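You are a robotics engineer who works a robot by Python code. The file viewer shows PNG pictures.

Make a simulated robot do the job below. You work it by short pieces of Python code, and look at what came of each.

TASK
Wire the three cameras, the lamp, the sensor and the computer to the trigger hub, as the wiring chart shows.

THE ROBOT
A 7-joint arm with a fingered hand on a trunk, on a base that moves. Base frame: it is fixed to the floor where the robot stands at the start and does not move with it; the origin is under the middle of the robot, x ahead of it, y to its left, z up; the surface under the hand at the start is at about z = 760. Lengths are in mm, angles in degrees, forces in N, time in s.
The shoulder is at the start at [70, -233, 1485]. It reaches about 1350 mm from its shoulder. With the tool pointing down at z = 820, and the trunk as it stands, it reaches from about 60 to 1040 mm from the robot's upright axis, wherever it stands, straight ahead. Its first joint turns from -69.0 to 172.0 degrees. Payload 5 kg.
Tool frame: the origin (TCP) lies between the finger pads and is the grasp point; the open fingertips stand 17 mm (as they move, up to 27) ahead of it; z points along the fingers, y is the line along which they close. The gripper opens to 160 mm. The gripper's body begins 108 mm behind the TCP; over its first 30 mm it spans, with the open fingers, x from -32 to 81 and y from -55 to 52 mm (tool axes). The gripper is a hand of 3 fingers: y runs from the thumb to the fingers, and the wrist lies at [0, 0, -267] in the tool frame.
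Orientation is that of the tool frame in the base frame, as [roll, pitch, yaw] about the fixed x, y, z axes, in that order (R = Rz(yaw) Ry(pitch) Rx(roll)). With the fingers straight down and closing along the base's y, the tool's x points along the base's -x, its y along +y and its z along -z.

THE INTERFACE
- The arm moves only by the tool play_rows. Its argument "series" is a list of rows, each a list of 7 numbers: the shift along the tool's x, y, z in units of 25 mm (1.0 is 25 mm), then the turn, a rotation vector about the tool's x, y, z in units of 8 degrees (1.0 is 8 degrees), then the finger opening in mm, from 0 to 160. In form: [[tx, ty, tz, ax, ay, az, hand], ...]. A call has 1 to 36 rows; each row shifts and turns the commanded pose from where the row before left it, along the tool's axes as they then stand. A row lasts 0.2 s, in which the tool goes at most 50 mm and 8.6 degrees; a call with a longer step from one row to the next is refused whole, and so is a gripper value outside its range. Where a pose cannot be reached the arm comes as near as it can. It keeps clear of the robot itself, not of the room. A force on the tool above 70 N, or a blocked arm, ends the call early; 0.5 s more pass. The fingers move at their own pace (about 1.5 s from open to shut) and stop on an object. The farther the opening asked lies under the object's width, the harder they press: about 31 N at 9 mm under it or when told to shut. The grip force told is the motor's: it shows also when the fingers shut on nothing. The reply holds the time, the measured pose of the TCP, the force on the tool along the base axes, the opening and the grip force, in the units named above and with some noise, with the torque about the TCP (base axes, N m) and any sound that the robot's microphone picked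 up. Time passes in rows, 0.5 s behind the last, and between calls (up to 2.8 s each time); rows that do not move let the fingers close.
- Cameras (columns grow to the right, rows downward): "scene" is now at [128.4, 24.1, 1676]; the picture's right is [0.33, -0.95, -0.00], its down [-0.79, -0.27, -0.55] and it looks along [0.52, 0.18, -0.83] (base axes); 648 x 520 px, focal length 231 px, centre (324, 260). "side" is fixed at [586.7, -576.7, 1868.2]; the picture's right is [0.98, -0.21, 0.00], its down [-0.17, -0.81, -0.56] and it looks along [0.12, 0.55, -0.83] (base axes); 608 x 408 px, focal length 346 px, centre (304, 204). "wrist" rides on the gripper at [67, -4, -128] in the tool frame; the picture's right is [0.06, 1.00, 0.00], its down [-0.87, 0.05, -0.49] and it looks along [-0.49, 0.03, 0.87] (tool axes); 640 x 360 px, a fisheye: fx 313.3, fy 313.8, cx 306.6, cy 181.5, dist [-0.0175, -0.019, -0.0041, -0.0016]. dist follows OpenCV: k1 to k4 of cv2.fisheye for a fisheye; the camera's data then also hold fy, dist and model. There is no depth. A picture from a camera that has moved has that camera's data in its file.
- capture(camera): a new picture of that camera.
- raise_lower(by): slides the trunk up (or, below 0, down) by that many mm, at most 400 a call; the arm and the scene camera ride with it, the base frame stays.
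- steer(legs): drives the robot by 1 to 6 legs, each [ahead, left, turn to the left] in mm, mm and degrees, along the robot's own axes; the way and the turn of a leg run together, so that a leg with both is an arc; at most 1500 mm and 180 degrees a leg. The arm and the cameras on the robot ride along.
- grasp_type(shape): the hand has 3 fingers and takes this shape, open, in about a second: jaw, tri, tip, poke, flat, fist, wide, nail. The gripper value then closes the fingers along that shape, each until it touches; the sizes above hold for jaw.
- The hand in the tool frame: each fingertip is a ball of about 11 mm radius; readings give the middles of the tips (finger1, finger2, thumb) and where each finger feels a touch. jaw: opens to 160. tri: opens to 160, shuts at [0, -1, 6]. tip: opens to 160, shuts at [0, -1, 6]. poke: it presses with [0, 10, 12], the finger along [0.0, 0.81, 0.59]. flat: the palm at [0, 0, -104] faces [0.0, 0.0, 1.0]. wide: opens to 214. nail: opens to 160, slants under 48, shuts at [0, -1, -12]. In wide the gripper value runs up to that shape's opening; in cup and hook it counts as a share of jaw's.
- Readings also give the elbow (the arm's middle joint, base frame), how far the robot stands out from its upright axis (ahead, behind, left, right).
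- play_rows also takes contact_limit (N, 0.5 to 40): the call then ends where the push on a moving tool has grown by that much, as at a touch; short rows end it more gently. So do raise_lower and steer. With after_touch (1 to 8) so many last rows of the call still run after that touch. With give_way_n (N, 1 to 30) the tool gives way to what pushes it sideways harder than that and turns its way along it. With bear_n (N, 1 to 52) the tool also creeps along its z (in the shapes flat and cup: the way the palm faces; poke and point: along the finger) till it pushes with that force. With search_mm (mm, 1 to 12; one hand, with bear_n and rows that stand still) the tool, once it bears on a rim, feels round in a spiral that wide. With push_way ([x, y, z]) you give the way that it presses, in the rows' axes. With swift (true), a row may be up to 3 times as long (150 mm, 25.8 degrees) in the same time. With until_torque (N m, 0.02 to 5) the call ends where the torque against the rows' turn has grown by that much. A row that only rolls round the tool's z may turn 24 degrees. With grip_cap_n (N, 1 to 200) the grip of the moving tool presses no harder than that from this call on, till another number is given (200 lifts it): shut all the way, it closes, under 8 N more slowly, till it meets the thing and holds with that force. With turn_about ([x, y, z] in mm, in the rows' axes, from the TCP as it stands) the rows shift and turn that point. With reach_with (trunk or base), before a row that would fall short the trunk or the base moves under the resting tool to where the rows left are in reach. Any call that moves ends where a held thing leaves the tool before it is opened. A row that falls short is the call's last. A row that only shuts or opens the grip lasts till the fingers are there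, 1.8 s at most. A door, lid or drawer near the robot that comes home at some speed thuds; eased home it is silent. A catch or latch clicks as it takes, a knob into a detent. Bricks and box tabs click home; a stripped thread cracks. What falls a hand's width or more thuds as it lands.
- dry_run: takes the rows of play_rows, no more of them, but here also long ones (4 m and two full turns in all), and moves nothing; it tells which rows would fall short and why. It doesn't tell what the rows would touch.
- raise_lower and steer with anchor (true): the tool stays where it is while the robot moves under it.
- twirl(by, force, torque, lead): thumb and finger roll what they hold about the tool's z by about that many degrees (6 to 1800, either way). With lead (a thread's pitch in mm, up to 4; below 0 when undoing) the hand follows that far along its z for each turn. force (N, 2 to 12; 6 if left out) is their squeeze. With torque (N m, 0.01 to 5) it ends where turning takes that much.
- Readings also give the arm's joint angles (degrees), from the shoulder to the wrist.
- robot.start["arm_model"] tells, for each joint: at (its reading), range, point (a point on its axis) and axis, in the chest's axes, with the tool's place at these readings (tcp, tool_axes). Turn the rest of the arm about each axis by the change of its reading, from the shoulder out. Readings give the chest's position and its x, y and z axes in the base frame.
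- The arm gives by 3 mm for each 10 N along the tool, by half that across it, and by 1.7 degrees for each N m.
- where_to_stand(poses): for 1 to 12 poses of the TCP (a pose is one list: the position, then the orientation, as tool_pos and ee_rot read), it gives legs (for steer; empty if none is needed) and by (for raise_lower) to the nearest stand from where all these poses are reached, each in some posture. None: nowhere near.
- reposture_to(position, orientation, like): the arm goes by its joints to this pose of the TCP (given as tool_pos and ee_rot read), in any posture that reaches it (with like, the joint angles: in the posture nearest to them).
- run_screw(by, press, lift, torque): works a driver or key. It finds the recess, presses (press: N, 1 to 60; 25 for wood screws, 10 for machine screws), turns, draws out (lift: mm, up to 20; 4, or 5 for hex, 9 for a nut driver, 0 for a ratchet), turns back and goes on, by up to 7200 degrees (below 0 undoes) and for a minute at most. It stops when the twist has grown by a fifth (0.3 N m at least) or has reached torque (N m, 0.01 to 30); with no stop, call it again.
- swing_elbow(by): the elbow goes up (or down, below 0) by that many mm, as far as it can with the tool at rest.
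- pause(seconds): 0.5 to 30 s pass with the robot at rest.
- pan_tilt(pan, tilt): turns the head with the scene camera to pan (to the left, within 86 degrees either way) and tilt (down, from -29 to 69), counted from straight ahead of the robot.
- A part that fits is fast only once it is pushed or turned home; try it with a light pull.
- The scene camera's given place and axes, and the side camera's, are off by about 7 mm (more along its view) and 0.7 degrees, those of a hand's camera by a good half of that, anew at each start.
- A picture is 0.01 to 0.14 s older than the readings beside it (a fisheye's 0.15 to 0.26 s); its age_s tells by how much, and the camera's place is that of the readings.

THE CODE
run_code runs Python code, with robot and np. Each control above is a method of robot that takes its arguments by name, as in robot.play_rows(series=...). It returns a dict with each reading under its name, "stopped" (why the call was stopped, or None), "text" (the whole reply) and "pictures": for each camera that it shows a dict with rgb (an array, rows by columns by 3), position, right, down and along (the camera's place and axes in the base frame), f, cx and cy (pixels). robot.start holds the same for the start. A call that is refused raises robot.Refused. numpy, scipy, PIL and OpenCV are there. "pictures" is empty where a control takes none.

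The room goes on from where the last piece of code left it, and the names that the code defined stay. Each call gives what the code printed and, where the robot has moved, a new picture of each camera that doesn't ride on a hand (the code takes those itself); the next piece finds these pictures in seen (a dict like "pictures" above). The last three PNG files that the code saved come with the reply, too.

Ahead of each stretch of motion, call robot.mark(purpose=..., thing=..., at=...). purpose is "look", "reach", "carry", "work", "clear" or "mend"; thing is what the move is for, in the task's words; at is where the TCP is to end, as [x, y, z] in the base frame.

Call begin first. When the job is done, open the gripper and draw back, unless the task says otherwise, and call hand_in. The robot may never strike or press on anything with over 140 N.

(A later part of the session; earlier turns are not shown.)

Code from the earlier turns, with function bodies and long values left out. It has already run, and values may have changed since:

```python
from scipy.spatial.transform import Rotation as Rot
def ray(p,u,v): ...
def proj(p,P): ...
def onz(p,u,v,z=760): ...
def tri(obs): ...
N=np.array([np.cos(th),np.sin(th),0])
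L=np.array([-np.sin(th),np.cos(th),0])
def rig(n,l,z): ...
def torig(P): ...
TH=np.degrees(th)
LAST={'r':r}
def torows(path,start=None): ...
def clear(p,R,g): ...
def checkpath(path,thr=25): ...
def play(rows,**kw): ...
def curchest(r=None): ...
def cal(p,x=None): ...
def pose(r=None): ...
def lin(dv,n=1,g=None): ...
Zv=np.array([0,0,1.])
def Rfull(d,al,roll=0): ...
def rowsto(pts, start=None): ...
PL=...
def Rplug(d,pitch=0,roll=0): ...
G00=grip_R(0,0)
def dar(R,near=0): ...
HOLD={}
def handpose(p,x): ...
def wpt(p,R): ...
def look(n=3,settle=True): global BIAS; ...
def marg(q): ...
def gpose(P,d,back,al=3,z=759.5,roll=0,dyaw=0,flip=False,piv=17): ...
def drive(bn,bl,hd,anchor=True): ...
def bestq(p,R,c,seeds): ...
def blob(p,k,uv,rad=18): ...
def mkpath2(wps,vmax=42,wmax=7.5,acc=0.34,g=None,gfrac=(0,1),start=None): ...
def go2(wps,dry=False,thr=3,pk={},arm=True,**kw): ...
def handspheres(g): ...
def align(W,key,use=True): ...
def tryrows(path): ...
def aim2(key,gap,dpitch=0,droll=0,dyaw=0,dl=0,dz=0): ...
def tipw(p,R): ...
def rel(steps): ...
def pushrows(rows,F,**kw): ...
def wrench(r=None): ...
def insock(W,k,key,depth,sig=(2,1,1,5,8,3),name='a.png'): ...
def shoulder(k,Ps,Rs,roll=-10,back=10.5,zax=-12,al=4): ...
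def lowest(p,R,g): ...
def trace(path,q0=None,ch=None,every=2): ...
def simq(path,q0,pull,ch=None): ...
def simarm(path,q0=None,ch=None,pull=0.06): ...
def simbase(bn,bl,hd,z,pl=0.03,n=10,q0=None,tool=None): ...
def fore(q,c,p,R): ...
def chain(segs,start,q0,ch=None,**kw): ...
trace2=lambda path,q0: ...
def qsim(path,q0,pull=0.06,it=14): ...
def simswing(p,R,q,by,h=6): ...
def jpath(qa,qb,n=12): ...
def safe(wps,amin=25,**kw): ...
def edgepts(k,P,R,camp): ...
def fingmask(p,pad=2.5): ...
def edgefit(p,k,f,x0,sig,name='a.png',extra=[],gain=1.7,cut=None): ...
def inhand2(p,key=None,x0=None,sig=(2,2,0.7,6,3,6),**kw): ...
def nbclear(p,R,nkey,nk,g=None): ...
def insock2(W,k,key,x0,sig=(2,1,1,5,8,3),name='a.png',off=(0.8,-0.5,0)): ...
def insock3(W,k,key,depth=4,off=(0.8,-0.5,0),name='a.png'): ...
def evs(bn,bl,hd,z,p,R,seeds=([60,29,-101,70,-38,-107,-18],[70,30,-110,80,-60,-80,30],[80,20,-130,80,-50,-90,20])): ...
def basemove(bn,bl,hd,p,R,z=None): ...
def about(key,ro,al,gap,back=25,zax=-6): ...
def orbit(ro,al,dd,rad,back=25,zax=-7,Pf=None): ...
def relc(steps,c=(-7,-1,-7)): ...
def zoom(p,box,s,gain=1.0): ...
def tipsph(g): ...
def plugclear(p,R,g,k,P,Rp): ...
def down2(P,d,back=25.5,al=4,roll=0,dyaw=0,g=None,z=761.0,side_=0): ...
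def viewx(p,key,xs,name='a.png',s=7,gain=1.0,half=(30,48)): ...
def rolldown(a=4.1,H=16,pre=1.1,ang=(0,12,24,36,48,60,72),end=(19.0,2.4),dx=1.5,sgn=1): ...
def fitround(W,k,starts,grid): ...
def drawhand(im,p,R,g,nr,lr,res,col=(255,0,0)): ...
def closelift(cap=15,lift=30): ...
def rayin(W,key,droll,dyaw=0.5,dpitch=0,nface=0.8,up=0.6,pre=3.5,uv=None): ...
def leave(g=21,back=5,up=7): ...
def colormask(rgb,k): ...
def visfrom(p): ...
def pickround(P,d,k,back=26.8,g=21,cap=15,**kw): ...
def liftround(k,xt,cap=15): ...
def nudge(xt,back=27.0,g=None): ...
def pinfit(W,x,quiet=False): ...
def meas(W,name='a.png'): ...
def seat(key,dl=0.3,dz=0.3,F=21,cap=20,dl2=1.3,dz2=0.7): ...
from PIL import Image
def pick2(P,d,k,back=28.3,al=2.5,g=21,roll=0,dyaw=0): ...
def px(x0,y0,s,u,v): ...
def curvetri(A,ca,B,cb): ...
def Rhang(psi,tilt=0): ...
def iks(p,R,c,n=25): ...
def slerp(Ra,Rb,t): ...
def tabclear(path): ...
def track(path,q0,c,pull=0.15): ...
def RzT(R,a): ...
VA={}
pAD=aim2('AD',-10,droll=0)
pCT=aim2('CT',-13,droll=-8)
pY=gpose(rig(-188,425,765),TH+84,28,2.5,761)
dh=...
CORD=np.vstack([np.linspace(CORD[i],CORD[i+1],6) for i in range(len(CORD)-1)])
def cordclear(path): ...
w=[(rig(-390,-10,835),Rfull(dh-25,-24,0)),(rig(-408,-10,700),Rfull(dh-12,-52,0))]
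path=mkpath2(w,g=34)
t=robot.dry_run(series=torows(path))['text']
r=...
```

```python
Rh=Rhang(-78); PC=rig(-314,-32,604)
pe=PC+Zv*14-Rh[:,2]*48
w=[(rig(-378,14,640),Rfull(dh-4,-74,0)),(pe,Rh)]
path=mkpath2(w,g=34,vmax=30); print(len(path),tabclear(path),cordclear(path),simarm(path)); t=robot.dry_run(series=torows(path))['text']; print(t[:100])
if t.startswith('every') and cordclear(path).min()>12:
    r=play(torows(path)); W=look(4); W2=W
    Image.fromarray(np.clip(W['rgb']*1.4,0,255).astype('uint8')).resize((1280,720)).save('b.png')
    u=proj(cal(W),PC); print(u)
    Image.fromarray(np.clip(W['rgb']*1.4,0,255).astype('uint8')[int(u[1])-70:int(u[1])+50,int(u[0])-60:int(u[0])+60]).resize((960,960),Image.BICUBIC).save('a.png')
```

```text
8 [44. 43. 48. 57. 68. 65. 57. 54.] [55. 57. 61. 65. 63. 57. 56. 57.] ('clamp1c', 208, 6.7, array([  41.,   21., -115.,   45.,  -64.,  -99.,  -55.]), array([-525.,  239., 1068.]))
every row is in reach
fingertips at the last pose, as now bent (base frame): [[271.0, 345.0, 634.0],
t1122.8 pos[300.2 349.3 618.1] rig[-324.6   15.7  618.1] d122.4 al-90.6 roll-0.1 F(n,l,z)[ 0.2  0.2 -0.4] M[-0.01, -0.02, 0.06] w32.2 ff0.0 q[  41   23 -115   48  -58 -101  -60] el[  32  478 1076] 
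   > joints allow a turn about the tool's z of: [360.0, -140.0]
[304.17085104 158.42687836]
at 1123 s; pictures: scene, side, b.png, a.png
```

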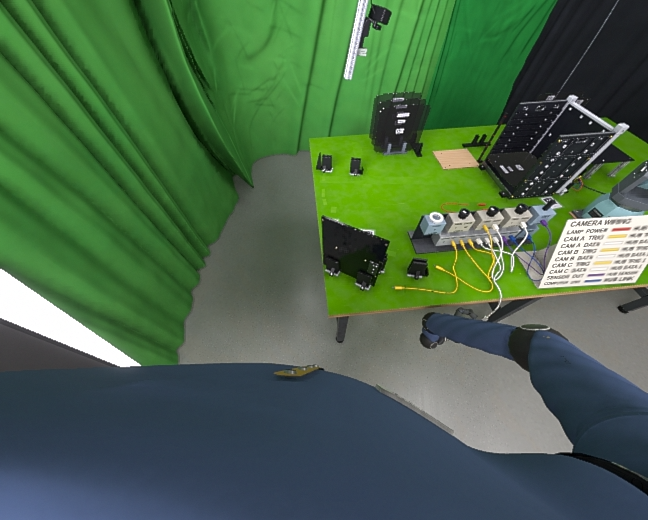

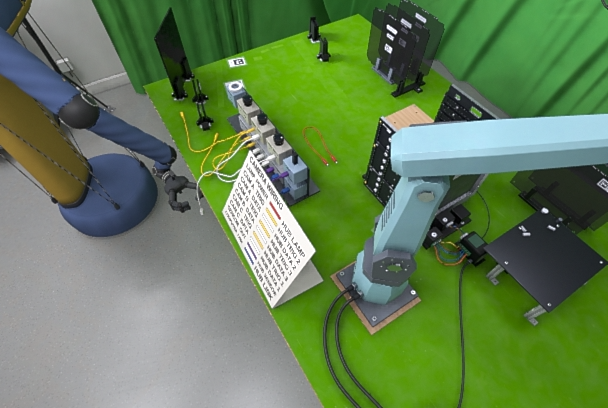

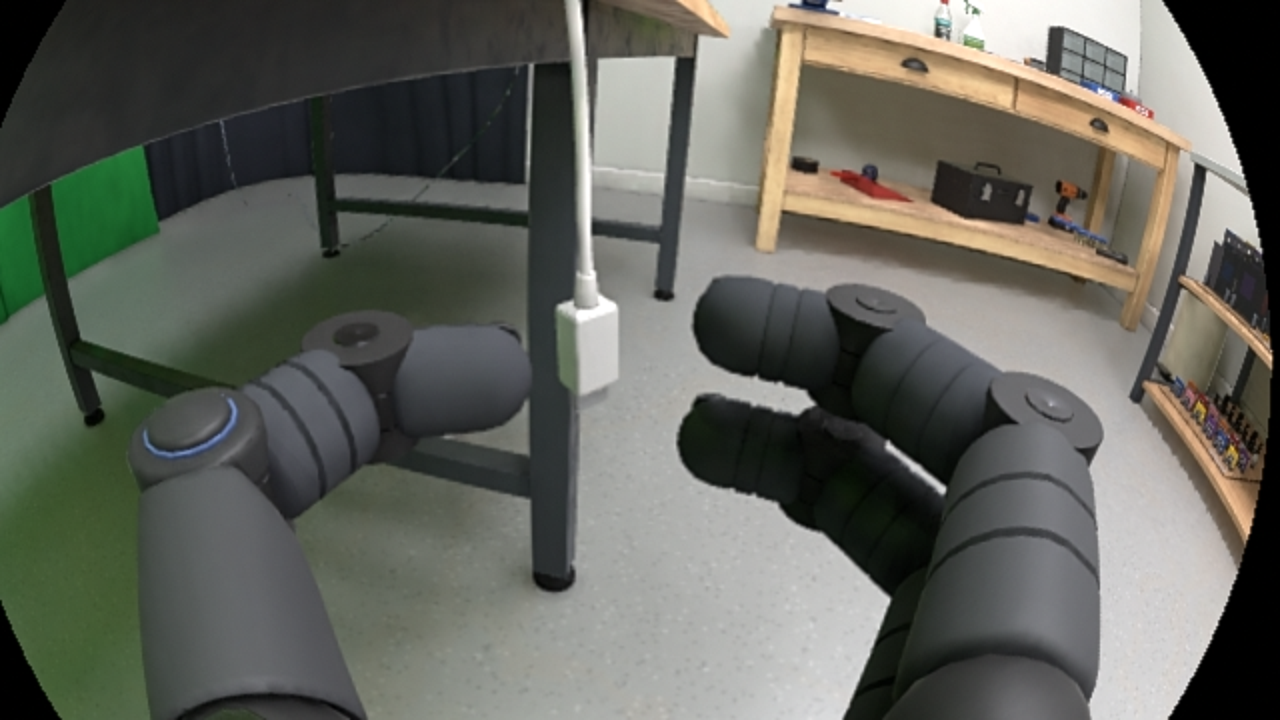

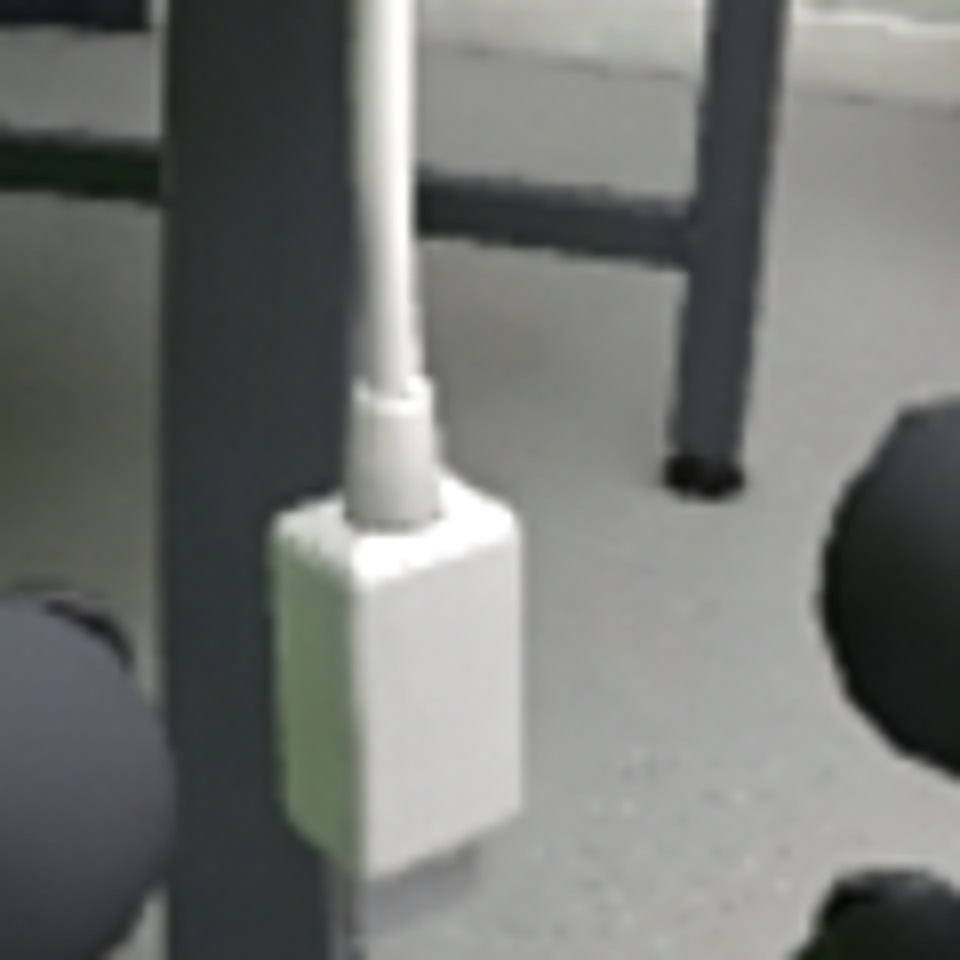

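```python
print(PL['white'])
q=cal(W2)
Xl=onz(q,277,290,0); print('leg foot',torig(Xl).round())
for uv in [(0,100),(130,58),(262,31)]:
    d_=ray(q,*uv); c_=torig(q['position'])
    for nn in (-230,-210): print(uv,nn,torig(q['position']+d_*(nn-c_[0])/(d_@N)).round())
from scipy.optimize import least_squares
m=PL['white']
def Rhp(x): return Rhang(x[3])@Rot.from_euler('zy',[x[4],x[5]],degrees=True).as_matrix()@np.diag([-1,1,-1.])
obs=[((-m['L'],-1,-1),(272,528)),((-m['L'],-1,1),(358,577)),((-m['L'],1,1),(520,523)),((0,-1,-1),(283,815)),((0,-1,1),(365,878)),((0,1,1),(521,815))]
def res(x):
    P=rig(*x[:3]); R_=Rhp(x)
    return np.concatenate([proj(q,P+R_@np.array([a,b*(m['w']/2-0.3),c*(m['h']/2-0.3)]))-np.array(px(244,88,8,*uv)) for (a,b,c),uv in obs]+[x[4:6]/10])
s=least_squares(res,[-314,-32,590,-45,0,0]); print(s.x.round(1),np.abs(s.fun).max()); XH=s.x
```

```text
{'w': 16, 'h': 11.8, 'L': 26.3, 'tw': 12, 'th': 4.5, 'tl': 9.6, 'rl': 10, 'rr': 3.3, 'round': False}
leg foot [-181. -422.    0.]
(0, 100) -230 [-230.   98.  675.]
(0, 100) -210 [-210.   91.  673.]
(130, 58) -230 [-230.   18.  671.]
(130, 58) -210 [-210.   -3.  669.]
(262, 31) -230 [-230. -181.  674.]
(262, 31) -210 [-210. -236.  672.]
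[-308.6  -30.8  581.3  -39.3   -3.2   -0.9] 0.35977122644277415
at 1123 s; pictures: none, as the robot has not moved
```

```python
Pw=rig(*XH[:3]); Rw=Rhp(XH)
def hanggrip(Pw,Rw,psi,x=(-27.5,-1.2,-5.5),pit=3):
    a=Rw[:,0]; z=np.cos(np.radians(psi))*N+np.sin(np.radians(psi))*L; z=z-a*(a@z); z/=np.linalg.norm(z); xx=-a; R=np.c_[xx,np.cross(z,xx),z]
    R=R@Rot.from_euler('y',pit,degrees=True).as_matrix()
    return Pw-R@np.array(x),R
pg,Rg=hanggrip(Pw,Rw,-55); print('plug axis in tool',(Rg.T@Rw[:,0]).round(3),'usual',(G00.T@Rplug(0,3,0))[:,0].round(3))
for psi in (-60,-55,-50,-45,-40):
    pg,Rg=hanggrip(Pw,Rw,psi); path=mkpath2([(pg-Rg[:,2]*20,Rg),(pg,Rg)],vmax=20,g=30)
    print(psi,track(path,LAST['r']['joint angles'],curchest()),robot.dry_run(series=torows(path))['text'].split('\n')[0][:120])
```

```text
plug axis in tool [-0.999 -0.    -0.052] usual [-0.999  0.     0.052]
-60 (0, (4, 3), 5, [46, 19, -147, 44, -45, -90, -60]) would fall short: row 6 (row 6: joint 3 at its end (1 is at the shoulder); short by 8.0 mm and 1.0 degrees; another post
-55 (0, (4, 3), 45, [47, 19, -147, 47, -41, -90, -60]) would fall short: row 5, 6 (row 5: joint 3 at its end (1 is at the shoulder); short by 14.0 mm and 3.0 degrees; another 
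-50 (0, (3, 3), 87, [48, 18, -147, 48, -40, -90, -56]) would fall short: row 5, 6, 7 (row 5: joint 3 at its end (1 is at the shoulder); short by 17.0 mm and 5.0 degrees; anoth
-45 (0, (4, 3), 129, [49, 17, -147, 49, -40, -91, -52]) would fall short: row 5, 6, 7, 8 (row 5: joint 3 at its end (1 is at the shoulder); short by 8.0 mm and 7.0 degrees; ano
-40 (0, (4, 3), 169, [49, 16, -147, 49, -41, -91, -47]) would fall short: row 5, 6, 7, 8, 9 (row 5: joint 3 at its end (1 is at the shoulder); short by 5.0 mm and 6.0 degrees;
at 1123 s; pictures: scene, side
```

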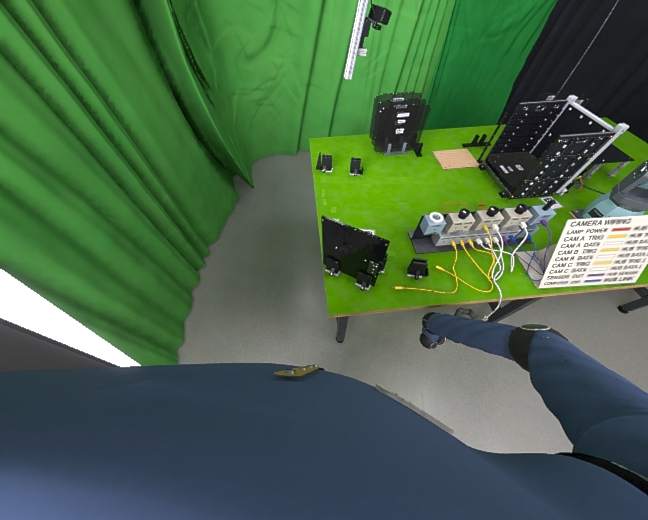

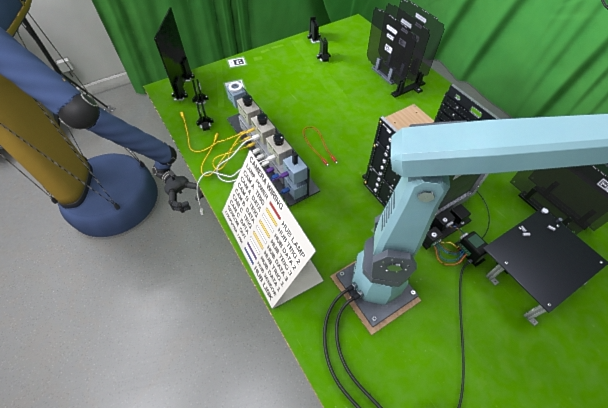

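```python
for psi in (-65,-60,-55,-50,-45):
    pg,Rg=hanggrip(Pw,Rw,psi,pit=-5); path=mkpath2([(pg-Rg[:,2]*20,Rg),(pg,Rg)],vmax=20,g=30)
    print(psi,(Rg.T@Rw[:,0]).round(3),track(path,LAST['r']['joint angles'],curchest()),robot.dry_run(series=torows(path))['text'].split('\n')[0][:120])
pg,Rg=hanggrip(Pw,Rw,-45,pit=-5); path=mkpath2([(pg-Rg[:,2]*20,Rg),(pg,Rg)],vmax=20,g=30)
for bn,bl,hd,z in [(-732,775,5,1487),(-732,775,15,1487),(-760,700,5,1487),(-800,700,5,1487),(-800,760,10,1487),(-800,760,10,1440),(-850,740,10,1440)]:
    qb,c,e=simbase(bn,bl,hd,z,pl=0.1); print(bn,bl,hd,z,round(e),round(marg(qb)),track(path,qb,c))
```

```text
-65 [-0.996  0.     0.087] (3, (5, 3), 0, [50, 22, -144, 52, -45, -86, -64]) every row is in reach
-60 [-0.996 -0.     0.087] (0, (3, 3), 26, [52, 22, -147, 56, -37, -86, -67]) would fall short: row 4, 5, 6 (row 4: joint 3 at its end (1 is at the shoulder); short by 5.0 mm and 1.0 degrees; anothe
-55 [-0.996  0.     0.087] (0, (3, 3), 82, [54, 22, -147, 58, -31, -86, -68]) would fall short: row 5, 6, 7 (row 5: joint 3 at its end (1 is at the shoulder); short by 17.0 mm and 3.0 degrees; anoth
-50 [-0.996  0.     0.087] (0, (4, 3), 144, [56, 20, -147, 60, -30, -86, -65]) would fall short: row 5, 6, 7 (row 5: joint 3 at its end (1 is at the shoulder); short by 10.0 mm and 6.0 degrees; anoth
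-45 [-0.996 -0.     0.087] (0, (3, 3), 208, [58, 18, -147, 62, -32, -86, -59]) would fall short: row 5, 6, 7 (row 5: joint 3 at its end (1 is at the shoulder); short by 9.0 mm and 7.0 degrees; anothe
-732 775 5 1487 0 11 (0, (4, 3), 138, [51, 25, -147, 60, -42, -88, -48])
-732 775 15 1487 0 9 (0, (5, 3), 59, [43, 33, -147, 58, -52, -90, -38])
-760 700 5 1487 0 5 (0, (5, 3), 62, [49, 23, -147, 59, -58, -92, -41])
-800 700 5 1487 0 8 (0, (5, 3), 84, [51, 22, -147, 60, -46, -89, -52])
-800 760 10 1487 0 14 (0, (4, 3), 110, [51, 28, -147, 59, -33, -87, -59])
-800 760 10 1440 0 7 (0, (5, 3), 105, [55, 29, -147, 65, -52, -89, -42])
-850 740 10 1440 0 9 (0, (5, 3), 106, [57, 28, -147, 65, -42, -87, -54])
at 1123 s; pictures: scene, side
```

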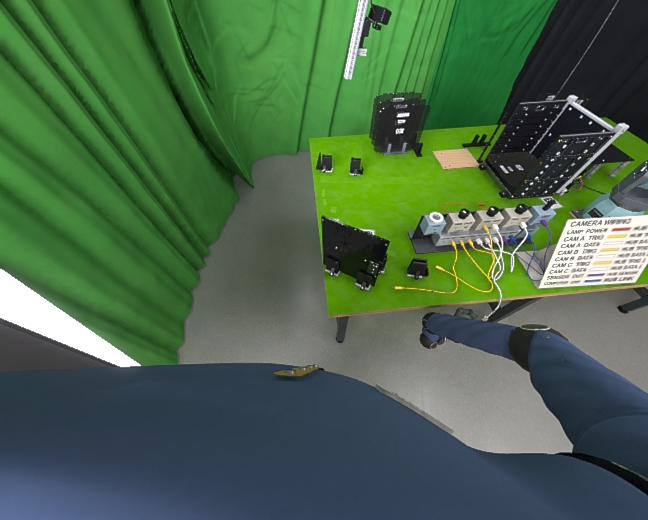

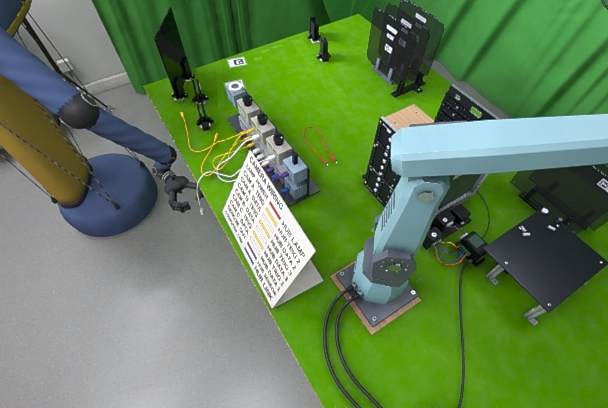

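```python
pg,Rg=hanggrip(Pw,Rw,-44,pit=-4); path=mkpath2([(pg-Rg[:,2]*20,Rg),(pg,Rg)],vmax=20,g=30)
print([ (round(float(marg(q_))),q_.round().astype(int).tolist(),torig(P_[3]).round().astype(int).tolist()) for q_,P_ in iks(pg,Rg,curchest(),60)])
out=[]
for bn in (-640,-732,-820):
  for bl in (500,600,700,775):
    for hd in (-4,10,25,40):
      for z in (1487,):
        qb,c,e=simbase(bn,bl,hd,z,pl=0.1,n=5)
        if e<2:
            t=track(path,qb,c)
            if t[2]<2: out.append((min(t[0],round(marg(qb))),bn,bl,hd,z,t))
for o in sorted(out,key=lambda o:-o[0])[:12]: print(o)
```

```text
[(44, [-1, 21, -18, 56, 38, 18, 128], [-821, 349, 956]), (33, [-3, 10, 10, 59, 10, 26, 102], [-800, 440, 931]), (25, [6, 30, -47, 51, 56, 3, 147], [-798, 272, 987]), (23, [1, 0, 36, 59, -17, 25, 77], [-733, 500, 924]), (15, [20, -8, 88, 50, -57, 1, 36], [-573, 497, 957]), (0, [35, 32, -135, 43, 72, -56, -172], [-639, 175, 1069])]
(14, -820, 775, 40, 1487, (14, (7, 3), 0, [24, 48, -133, 55, -39, -88, -45]))
(10, -732, 775, 40, 1487, (10, (0, 6), 0, [16, 48, -126, 57, -44, -95, -39]))
(7, -640, 775, 40, 1487, (8, (0, 6), 0, [8, 48, -119, 58, -43, -101, -38]))
(6, -820, 700, 40, 1487, (7, (0, 6), 0, [24, 48, -123, 61, -46, -96, -45]))
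(5, -640, 775, 25, 1487, (5, (0, 6), 0, [26, 43, -136, 59, -55, -101, -32]))
(5, -820, 700, 25, 1487, (6, (0, 6), 0, [39, 38, -140, 60, -52, -94, -44]))
(3, -732, 700, 40, 1487, (3, (0, 6), 0, [15, 50, -117, 64, -45, -103, -45]))
(3, -732, 775, 25, 1487, (3, (7, 3), 0, [34, 40, -144, 57, -51, -94, -36]))
(1, -732, 700, 25, 1487, (2, (0, 6), 0, [32, 42, -133, 63, -55, -103, -41]))
(0, -640, 700, 40, 1487, (1, (0, 6), 0, [8, 50, -112, 66, -41, -108, -46]))
at 1123 s; pictures: none, as the robot has not moved
```

```python
HOLD.update(k='white',x=np.array([-27.5,-1.2,-5.5,0,4,0]))
pAD=aim2('AD',16,droll=0,dz=2)
pg,Rg=hanggrip(Pw,Rw,-44,pit=-4)
dg=dar(Rg,120); print(dg)
wl=[(rig(-372,-20,650),Rfull(TH+118,-68,0)),(rig(-395,-5,770),Rfull(TH+92,-35,0)),(rig(-345,55,880),Rfull(TH+65,-8,0)),(rig(-200,125,925),Rfull(TH+30,4,0)),(rig(-95,95,912),Rfull(TH+5,4,0)),pAD]
for bn,bl,hd in [(-732,775,40),(-790,775,38),(-820,775,40),(-790,800,45),(-790,820,50),(-790,775,30)]:
    qb,c,e=simbase(bn,bl,hd,1487,pl=0.1,n=8); path=mkpath2([(pg-Rg[:,2]*20,Rg),(pg,Rg)],vmax=20,g=30); t=track(path,qb,c)
    p2=mkpath2(wl,start=(pg,Rg),vmax=25); print(bn,bl,hd,round(marg(qb)),t[:3],track(p2,t[3],c),simarm(p2,t[3],c)[:3])
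print(tabclear(p2),checkpath(p2,40))
```

```text
(np.float64(156.03131408324103), np.float64(-85.3751867863787), np.float64(3.304116471248705))
-732 775 40 10 (11, (0, 6), 0) (14, (6, 3), 0, [31, 98, -72, 93, -45, 4, 18]) ('lens', 163, 0.0)
-790 775 38 12 (13, (0, 6), 0) (15, (0, 3), 0, [38, 90, -68, 85, -56, 2, 13]) ('lens', 163, 0.0)
-820 775 40 14 (14, (7, 3), 0) (15, (0, 3), 0, [36, 90, -67, 81, -56, 4, 13]) ('lens', 163, 0.0)
-790 800 45 17 (17, (0, 6), 0) (22, (0, 3), 0, [24, 99, -70, 85, -41, 11, 18]) ('lens', 163, 0.0)
-790 820 50 21 (21, (0, 6), 0) (28, (0, 3), 0, [10, 104, -73, 84, -25, 18, 25]) ('lens', 163, 0.0)
-790 775 30 12 (4, (7, 3), 0) (5, (0, 3), 0, [51, 80, -72, 81, -65, -4, 9]) ('lens', 163, 0.0)
[ 90.  91.  82.  71.  57.  46.  43.  41.  46.  57.  67.  79.  93. 107.
 119. 129. 136. 144. 151. 157. 162. 165. 166. 165. 162. 158. 154. 149.
 144. 141.] {'rig': (26, 29), 'lens': (38, 29)}
at 1123 s; pictures: none, as the robot has not moved
```

```python
r=drive(-785,800,45,anchor=True)
W=look(4); W3=W
Image.fromarray(np.clip(W['rgb']*1.4,0,255).astype('uint8')).resize((1280,720)).save('b.png')
def hangfit(W,x0,name='a.png',sig=(8,8,8,10,5,5)):
    x,e,n=edgefit(W,'white',lambda x:(rig(*x[:3]),Rhp(x)),x0,sig,name,gain=1.3); print('hang',x.round(1),round(e,2),n); return x
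X2=hangfit(W2,XH,'c.png'); X3=hangfit(W3,X2)
```

```text
t1130.6 pos[297.3 345.8 617.8] rig[-328.5   13.4  617.8] d122.3 al-90.4 roll0.3 F(n,l,z)[-0.2 -0.2  1.2] M[0.0, 0.01, 0.02] w32.2 ff0.1 q[  -5   50  -58   56  -54 -100  -56] el[  90  512 1100] 
base [-786.  799.] 44.5
hang [-308.1  -32.8  580.2  -38.4   -2.7   -1. ] 0.47 139
hang [-3.084e+02 -3.190e+01  5.796e+02 -4.110e+01 -3.300e+00 -5.000e-01] 0.4 139
at 1131 s; pictures: scene, side, b.png, c.png, a.png
```

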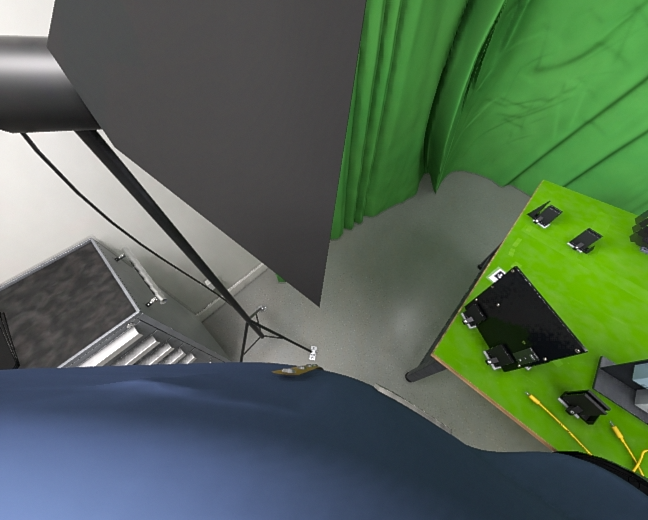

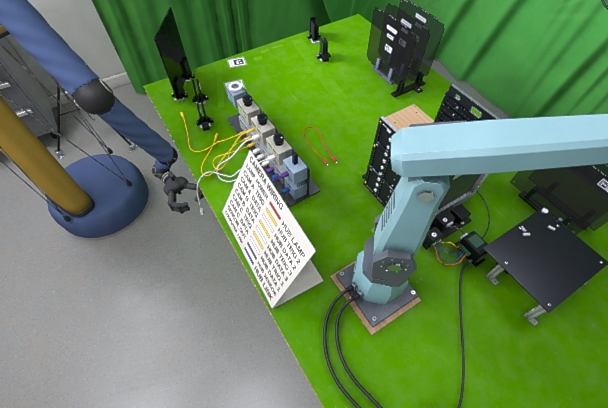

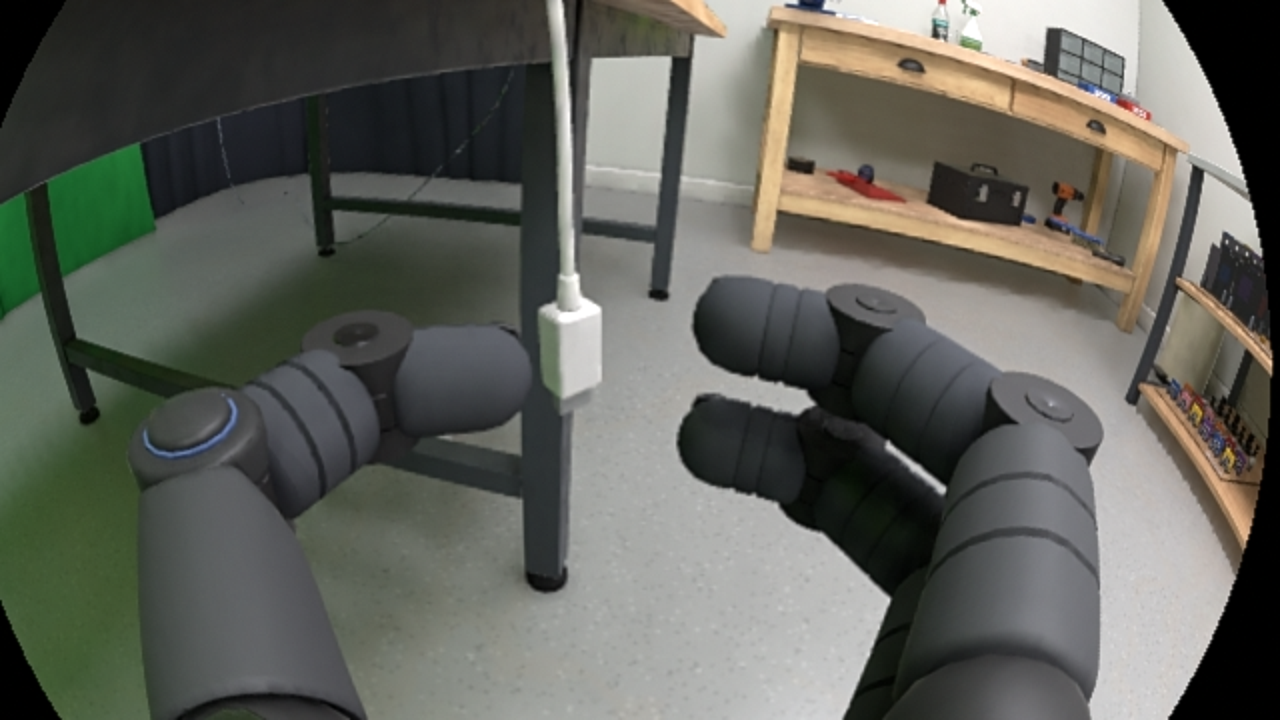

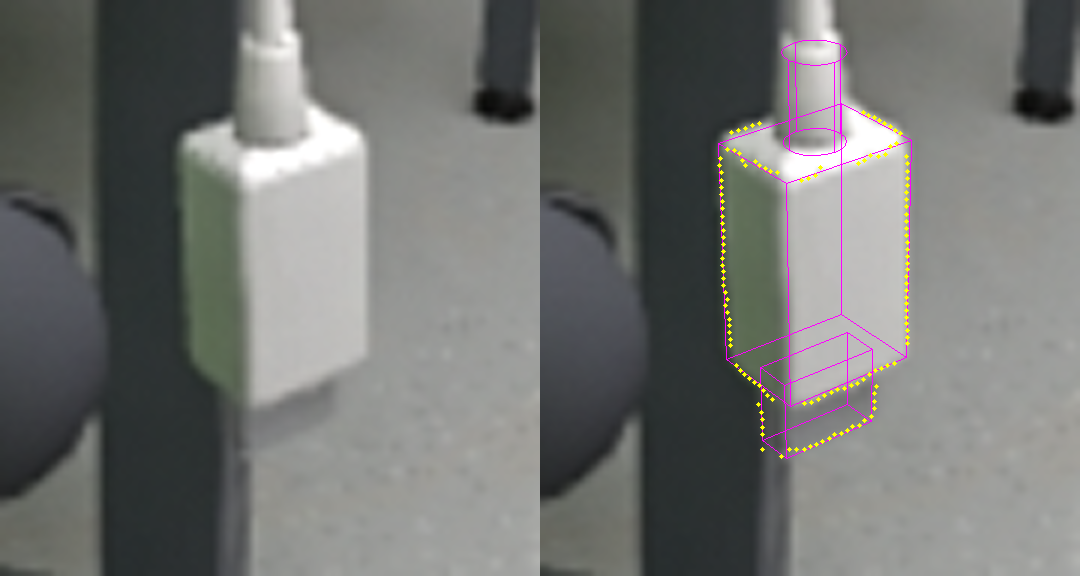

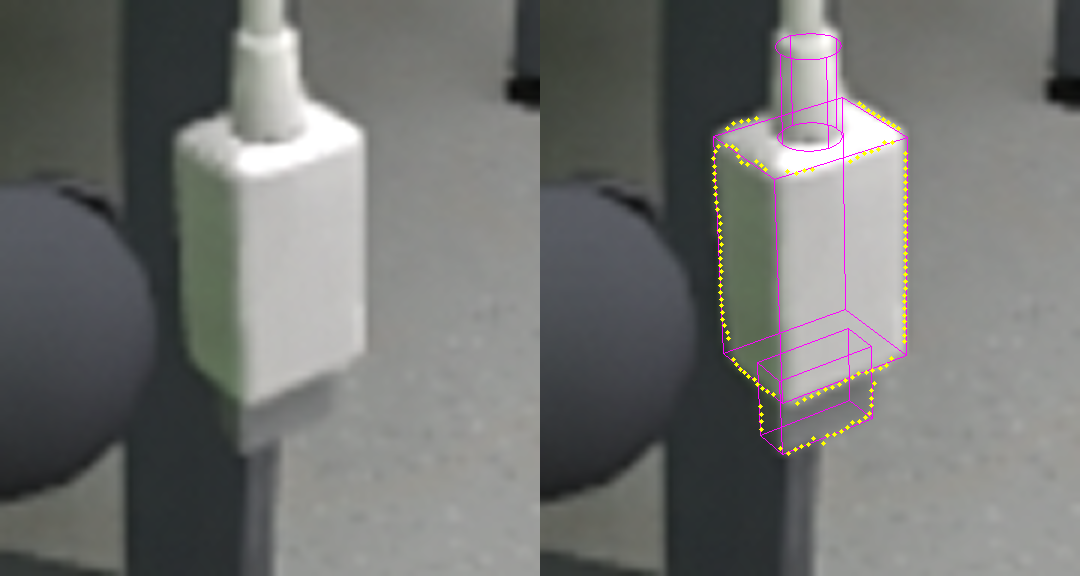

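```python
Pw=rig(*X3[:3]); Rw=Rhp(X3); pg,Rg=hanggrip(Pw,Rw,-40,pit=-4)
robot.mark(purpose='reach',thing='hanging white data plug',at=[float(v) for v in pg])
p,R=pose(); pm=pg-slerp(R,Rg,0.55)[:,2]*38
path=mkpath2([(pm,slerp(R,Rg,0.55)),(pg-Rg[:,2]*24,Rg)],vmax=20,g=30); t=robot.dry_run(series=torows(path))['text']; print(t[:100],tabclear(path),cordclear(path))
if t.startswith('every'):
    r=play(torows(path)); W=look(4); W4=W; X4=hangfit(W4,X3)
    Image.fromarray(np.clip(W['rgb']*1.4,0,255).astype('uint8')).resize((1280,720)).save('b.png')
    def mid(x): return rig(*x[:3])-Rhp(x)[:,0]*13
    Xt=tri([(cal(W3),*proj(cal(W3),mid(X3))),(cal(W4),*proj(cal(W4),mid(X4)))]); print('tri',torig(Xt[0]).round(1),Xt[1],'fit',torig(mid(X3)).round(1),torig(mid(X4)).round(1))
```

```text
every row is in reach
fingertips at the last pose, as now bent (base frame): [[298.0, 296.0, 628.0], [ 62.  69.  79.  88.  96. 103. 107. 108.] [53. 50. 43. 36. 30. 25. 23. 22.]
t1133.2 pos[317.9 315.6 610.2] rig[-319.5  -22.   610.2] d160.3 al-85.4 roll3.5 F(n,l,z)[-0.5 -0.7  0. ] M[-0.02, 0.0, 0.06] w31.2 ff0.0 q[  14   49 -128   56  -39  -94  -40] el[ 150  578 1105] 
   > joints allow a turn about the tool's z of: [330.0, -170.0]
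hang [-309.2  -28.4  583.1  -39.3   -4.2    1.8] 0.3 133
tri [-308.6  -27.7  595.1] [array([-0.3, -0.7]), array([-0. ,  0.9])] fit [-307.8  -31.4  592.6] [-308.9  -27.4  596. ]
at 1134 s; pictures: scene, side, a.png, b.png
```

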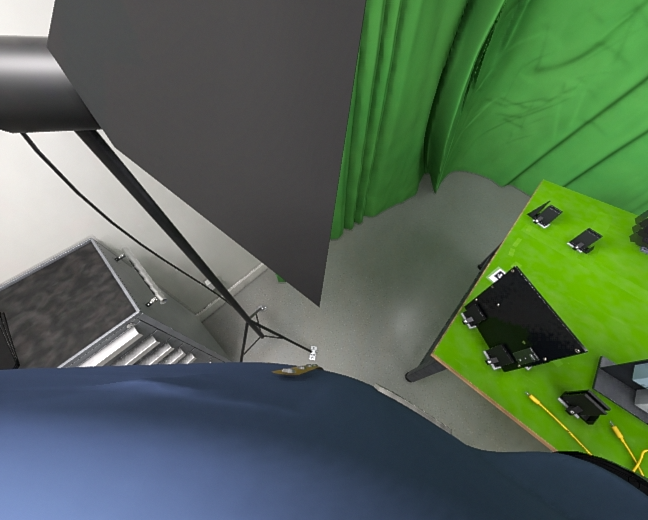

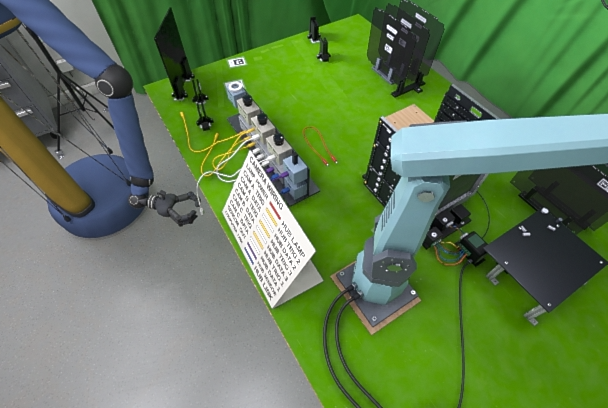

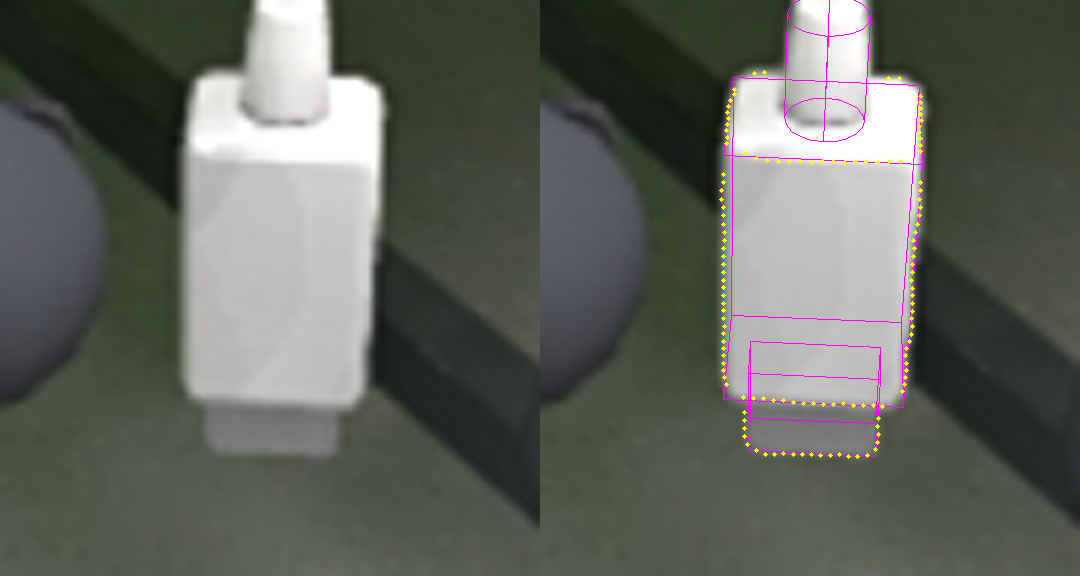

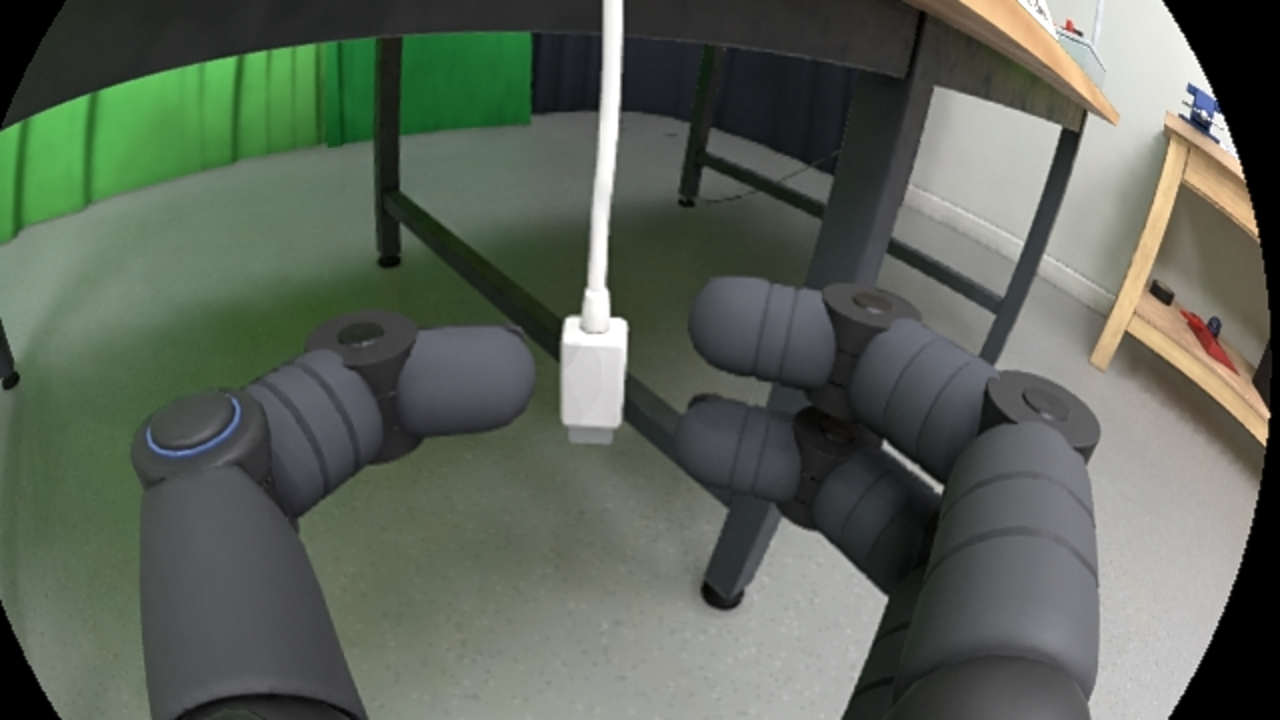

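```python
Xg=X4.copy(); Xg[:3]+=(np.array([-308.6,-27.7,595.1])-np.array([-308.9,-27.4,596.0]))*0.6; Xg[4]=-3.7; Xg[5]=0.3
Pw=rig(*Xg[:3]); Rw=Rhp(Xg); pg,Rg=hanggrip(Pw,Rw,-39.5,x=(-27.5,-1.2,-5.8),pit=-4)
r=play(rowsto([(pg,Rg,25,3)])); W=look(4); W5=W
x=inhand2(W,None,x0=[-27.5,-1.2,-5.8,0,4,0],sig=(4,4,4,5,3,5),gain=1.2)
Image.fromarray(np.clip(W['rgb']*1.4,0,255).astype('uint8')).resize((1280,720)).save('b.png')
P5,R5=handpose(W,x); print(torig(P5-R5[:,0]*13).round(1))
Xt=tri([(cal(W3),*proj(cal(W3),mid(X3))),(cal(W2),*proj(cal(W2),mid(X2))),(cal(W4),*proj(cal(W4),mid(X4))),(cal(W5),*proj(cal(W5),P5-R5[:,0]*13))]); print('tri',torig(Xt[0]).round(1),Xt[1]); t_,R_=cal(W)['tool']; print('tri front in tool',(R_.T@(Xt[0]+R5[:,0]*13-t_)).round(1))
```

```text
t1134.7 pos[336.9 312.5 608.2] rig[-302.7  -31.4  608.2] d160.3 al-86.4 roll3.7 F(n,l,z)[ 0.   0.1 -0.1] M[0.03, -0.02, 0.04] w24.4 ff0.0 q[  14   48 -129   52  -38  -91  -41] el[ 146  582 1097] 
   > joints allow a turn about the tool's z of: [330.0, -170.0]
in hand [-26.8  -1.1  -5.1   0.6   5.3   0.3] rms 0.28 131
[-307.7  -26.6  595. ]
tri [-309.   -26.3  596.1] [array([-0.2, -1. ]), array([0. , 0.6]), array([-1.4,  0.6]), array([ 1.6, -0.1])]
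tri front in tool [-25.9  -0.4  -6.3]
at 1135 s; pictures: scene, side, a.png, b.png
```

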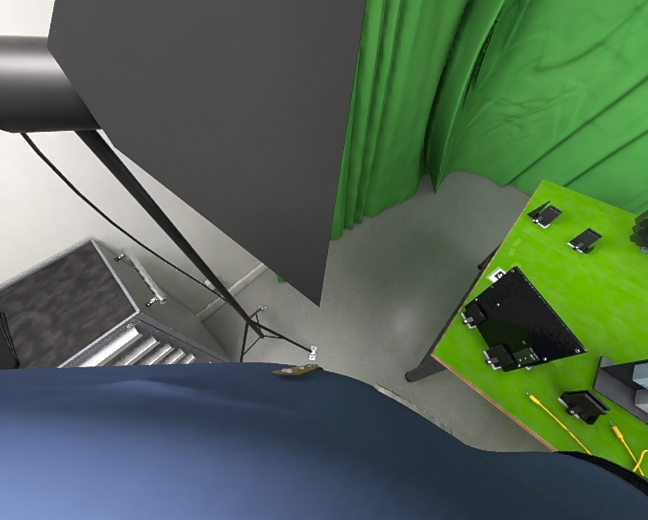

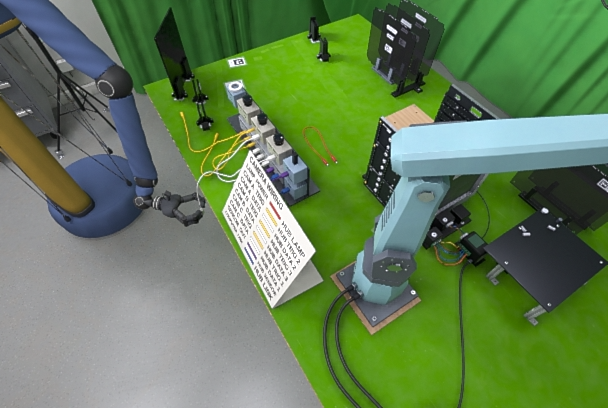

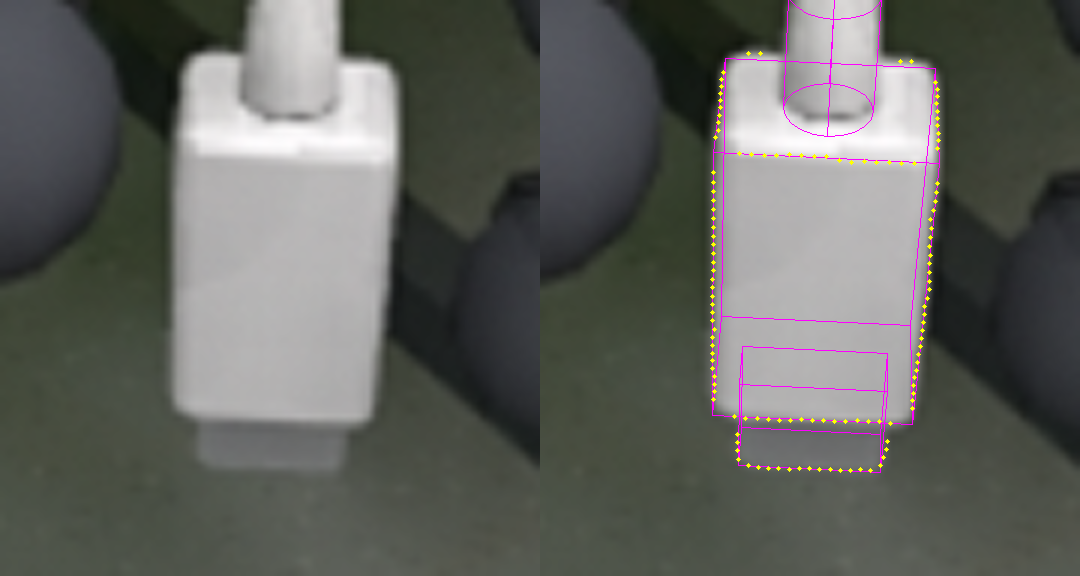

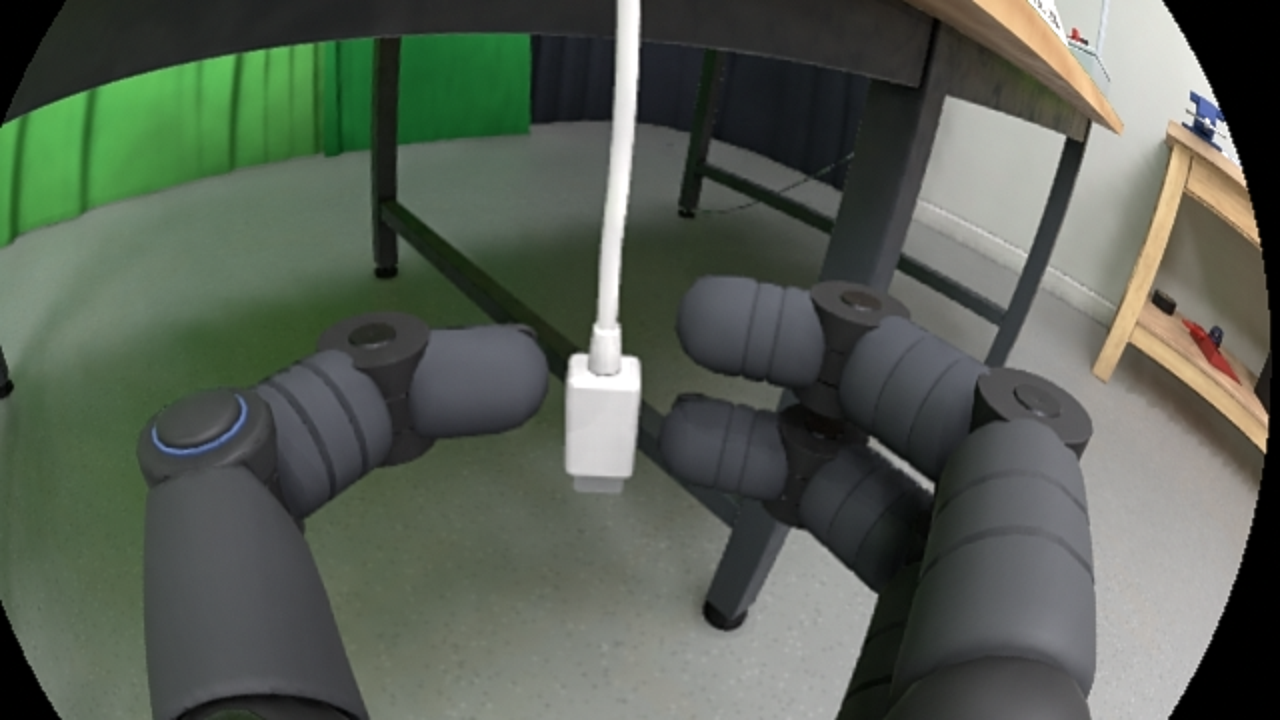

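```python
r=play(lin([0,0,0],1,0),grip_cap_n=5)
r=play(lin([0,0,0],3,0),grip_cap_n=14); print(r['fingertips'])
W=look(4); HOLD['x']=inhand2(W,None,x0=[-26.8,-1.1,-5.1,0.6,5.3,0.3],sig=(2,2,1.5,6,4,6),gain=1.2); print(LAST['r'].get('touch'),LAST['r']['finger_force'])
```

```text
t1136.3 pos[337.3 312.6 608.5] rig[-302.4  -31.5  608.5] d160.3 al-86.4 roll3.6 F(n,l,z)[-0.3  0.3  0.8] M[-0.02, -0.01, 0.03] w10.4 ff0.0 q[  14   48 -129   52  -38  -91  -41] el[ 146  582 1097] 
   > mean force: [-0.07, 0.04, 0.13]
   > joints allow a turn about the tool's z of: [330.0, -170.0]
t1137.7 pos[337.2 312.6 608.5] rig[-302.5  -31.4  608.5] d160.4 al-86.3 roll3.7 F(n,l,z)[-0.7  0.7  0.3] M[0.0, -0.04, 0.02] w5.4 ff12.9 q[  14   48 -129   52  -38  -91  -41] el[ 146  582 1097] 
   > mean force: [-0.06, -0.19, 0.22]
   > touch: [[9.9, 0.4, -8.9], [-15.7, 7.3, -12.8], [-1.8, -8.7, -11.5]]
   > joints allow a turn about the tool's z of: [330.0, -170.0]
[[15.0, 7.2, -10.9], [-15.1, 16.0, -12.2], [-0.4, -17.6, -12.7]]
in hand [-26.4  -0.6  -7.7   3.9  -0.1  -6.9] rms 0.69 57
[[10.1, 0.3, -9.4], [-15.9, 7.6, -12.5], [-0.8, -8.9, -11.9]] 14.2
at 1138 s; pictures: scene, side, a.png
```

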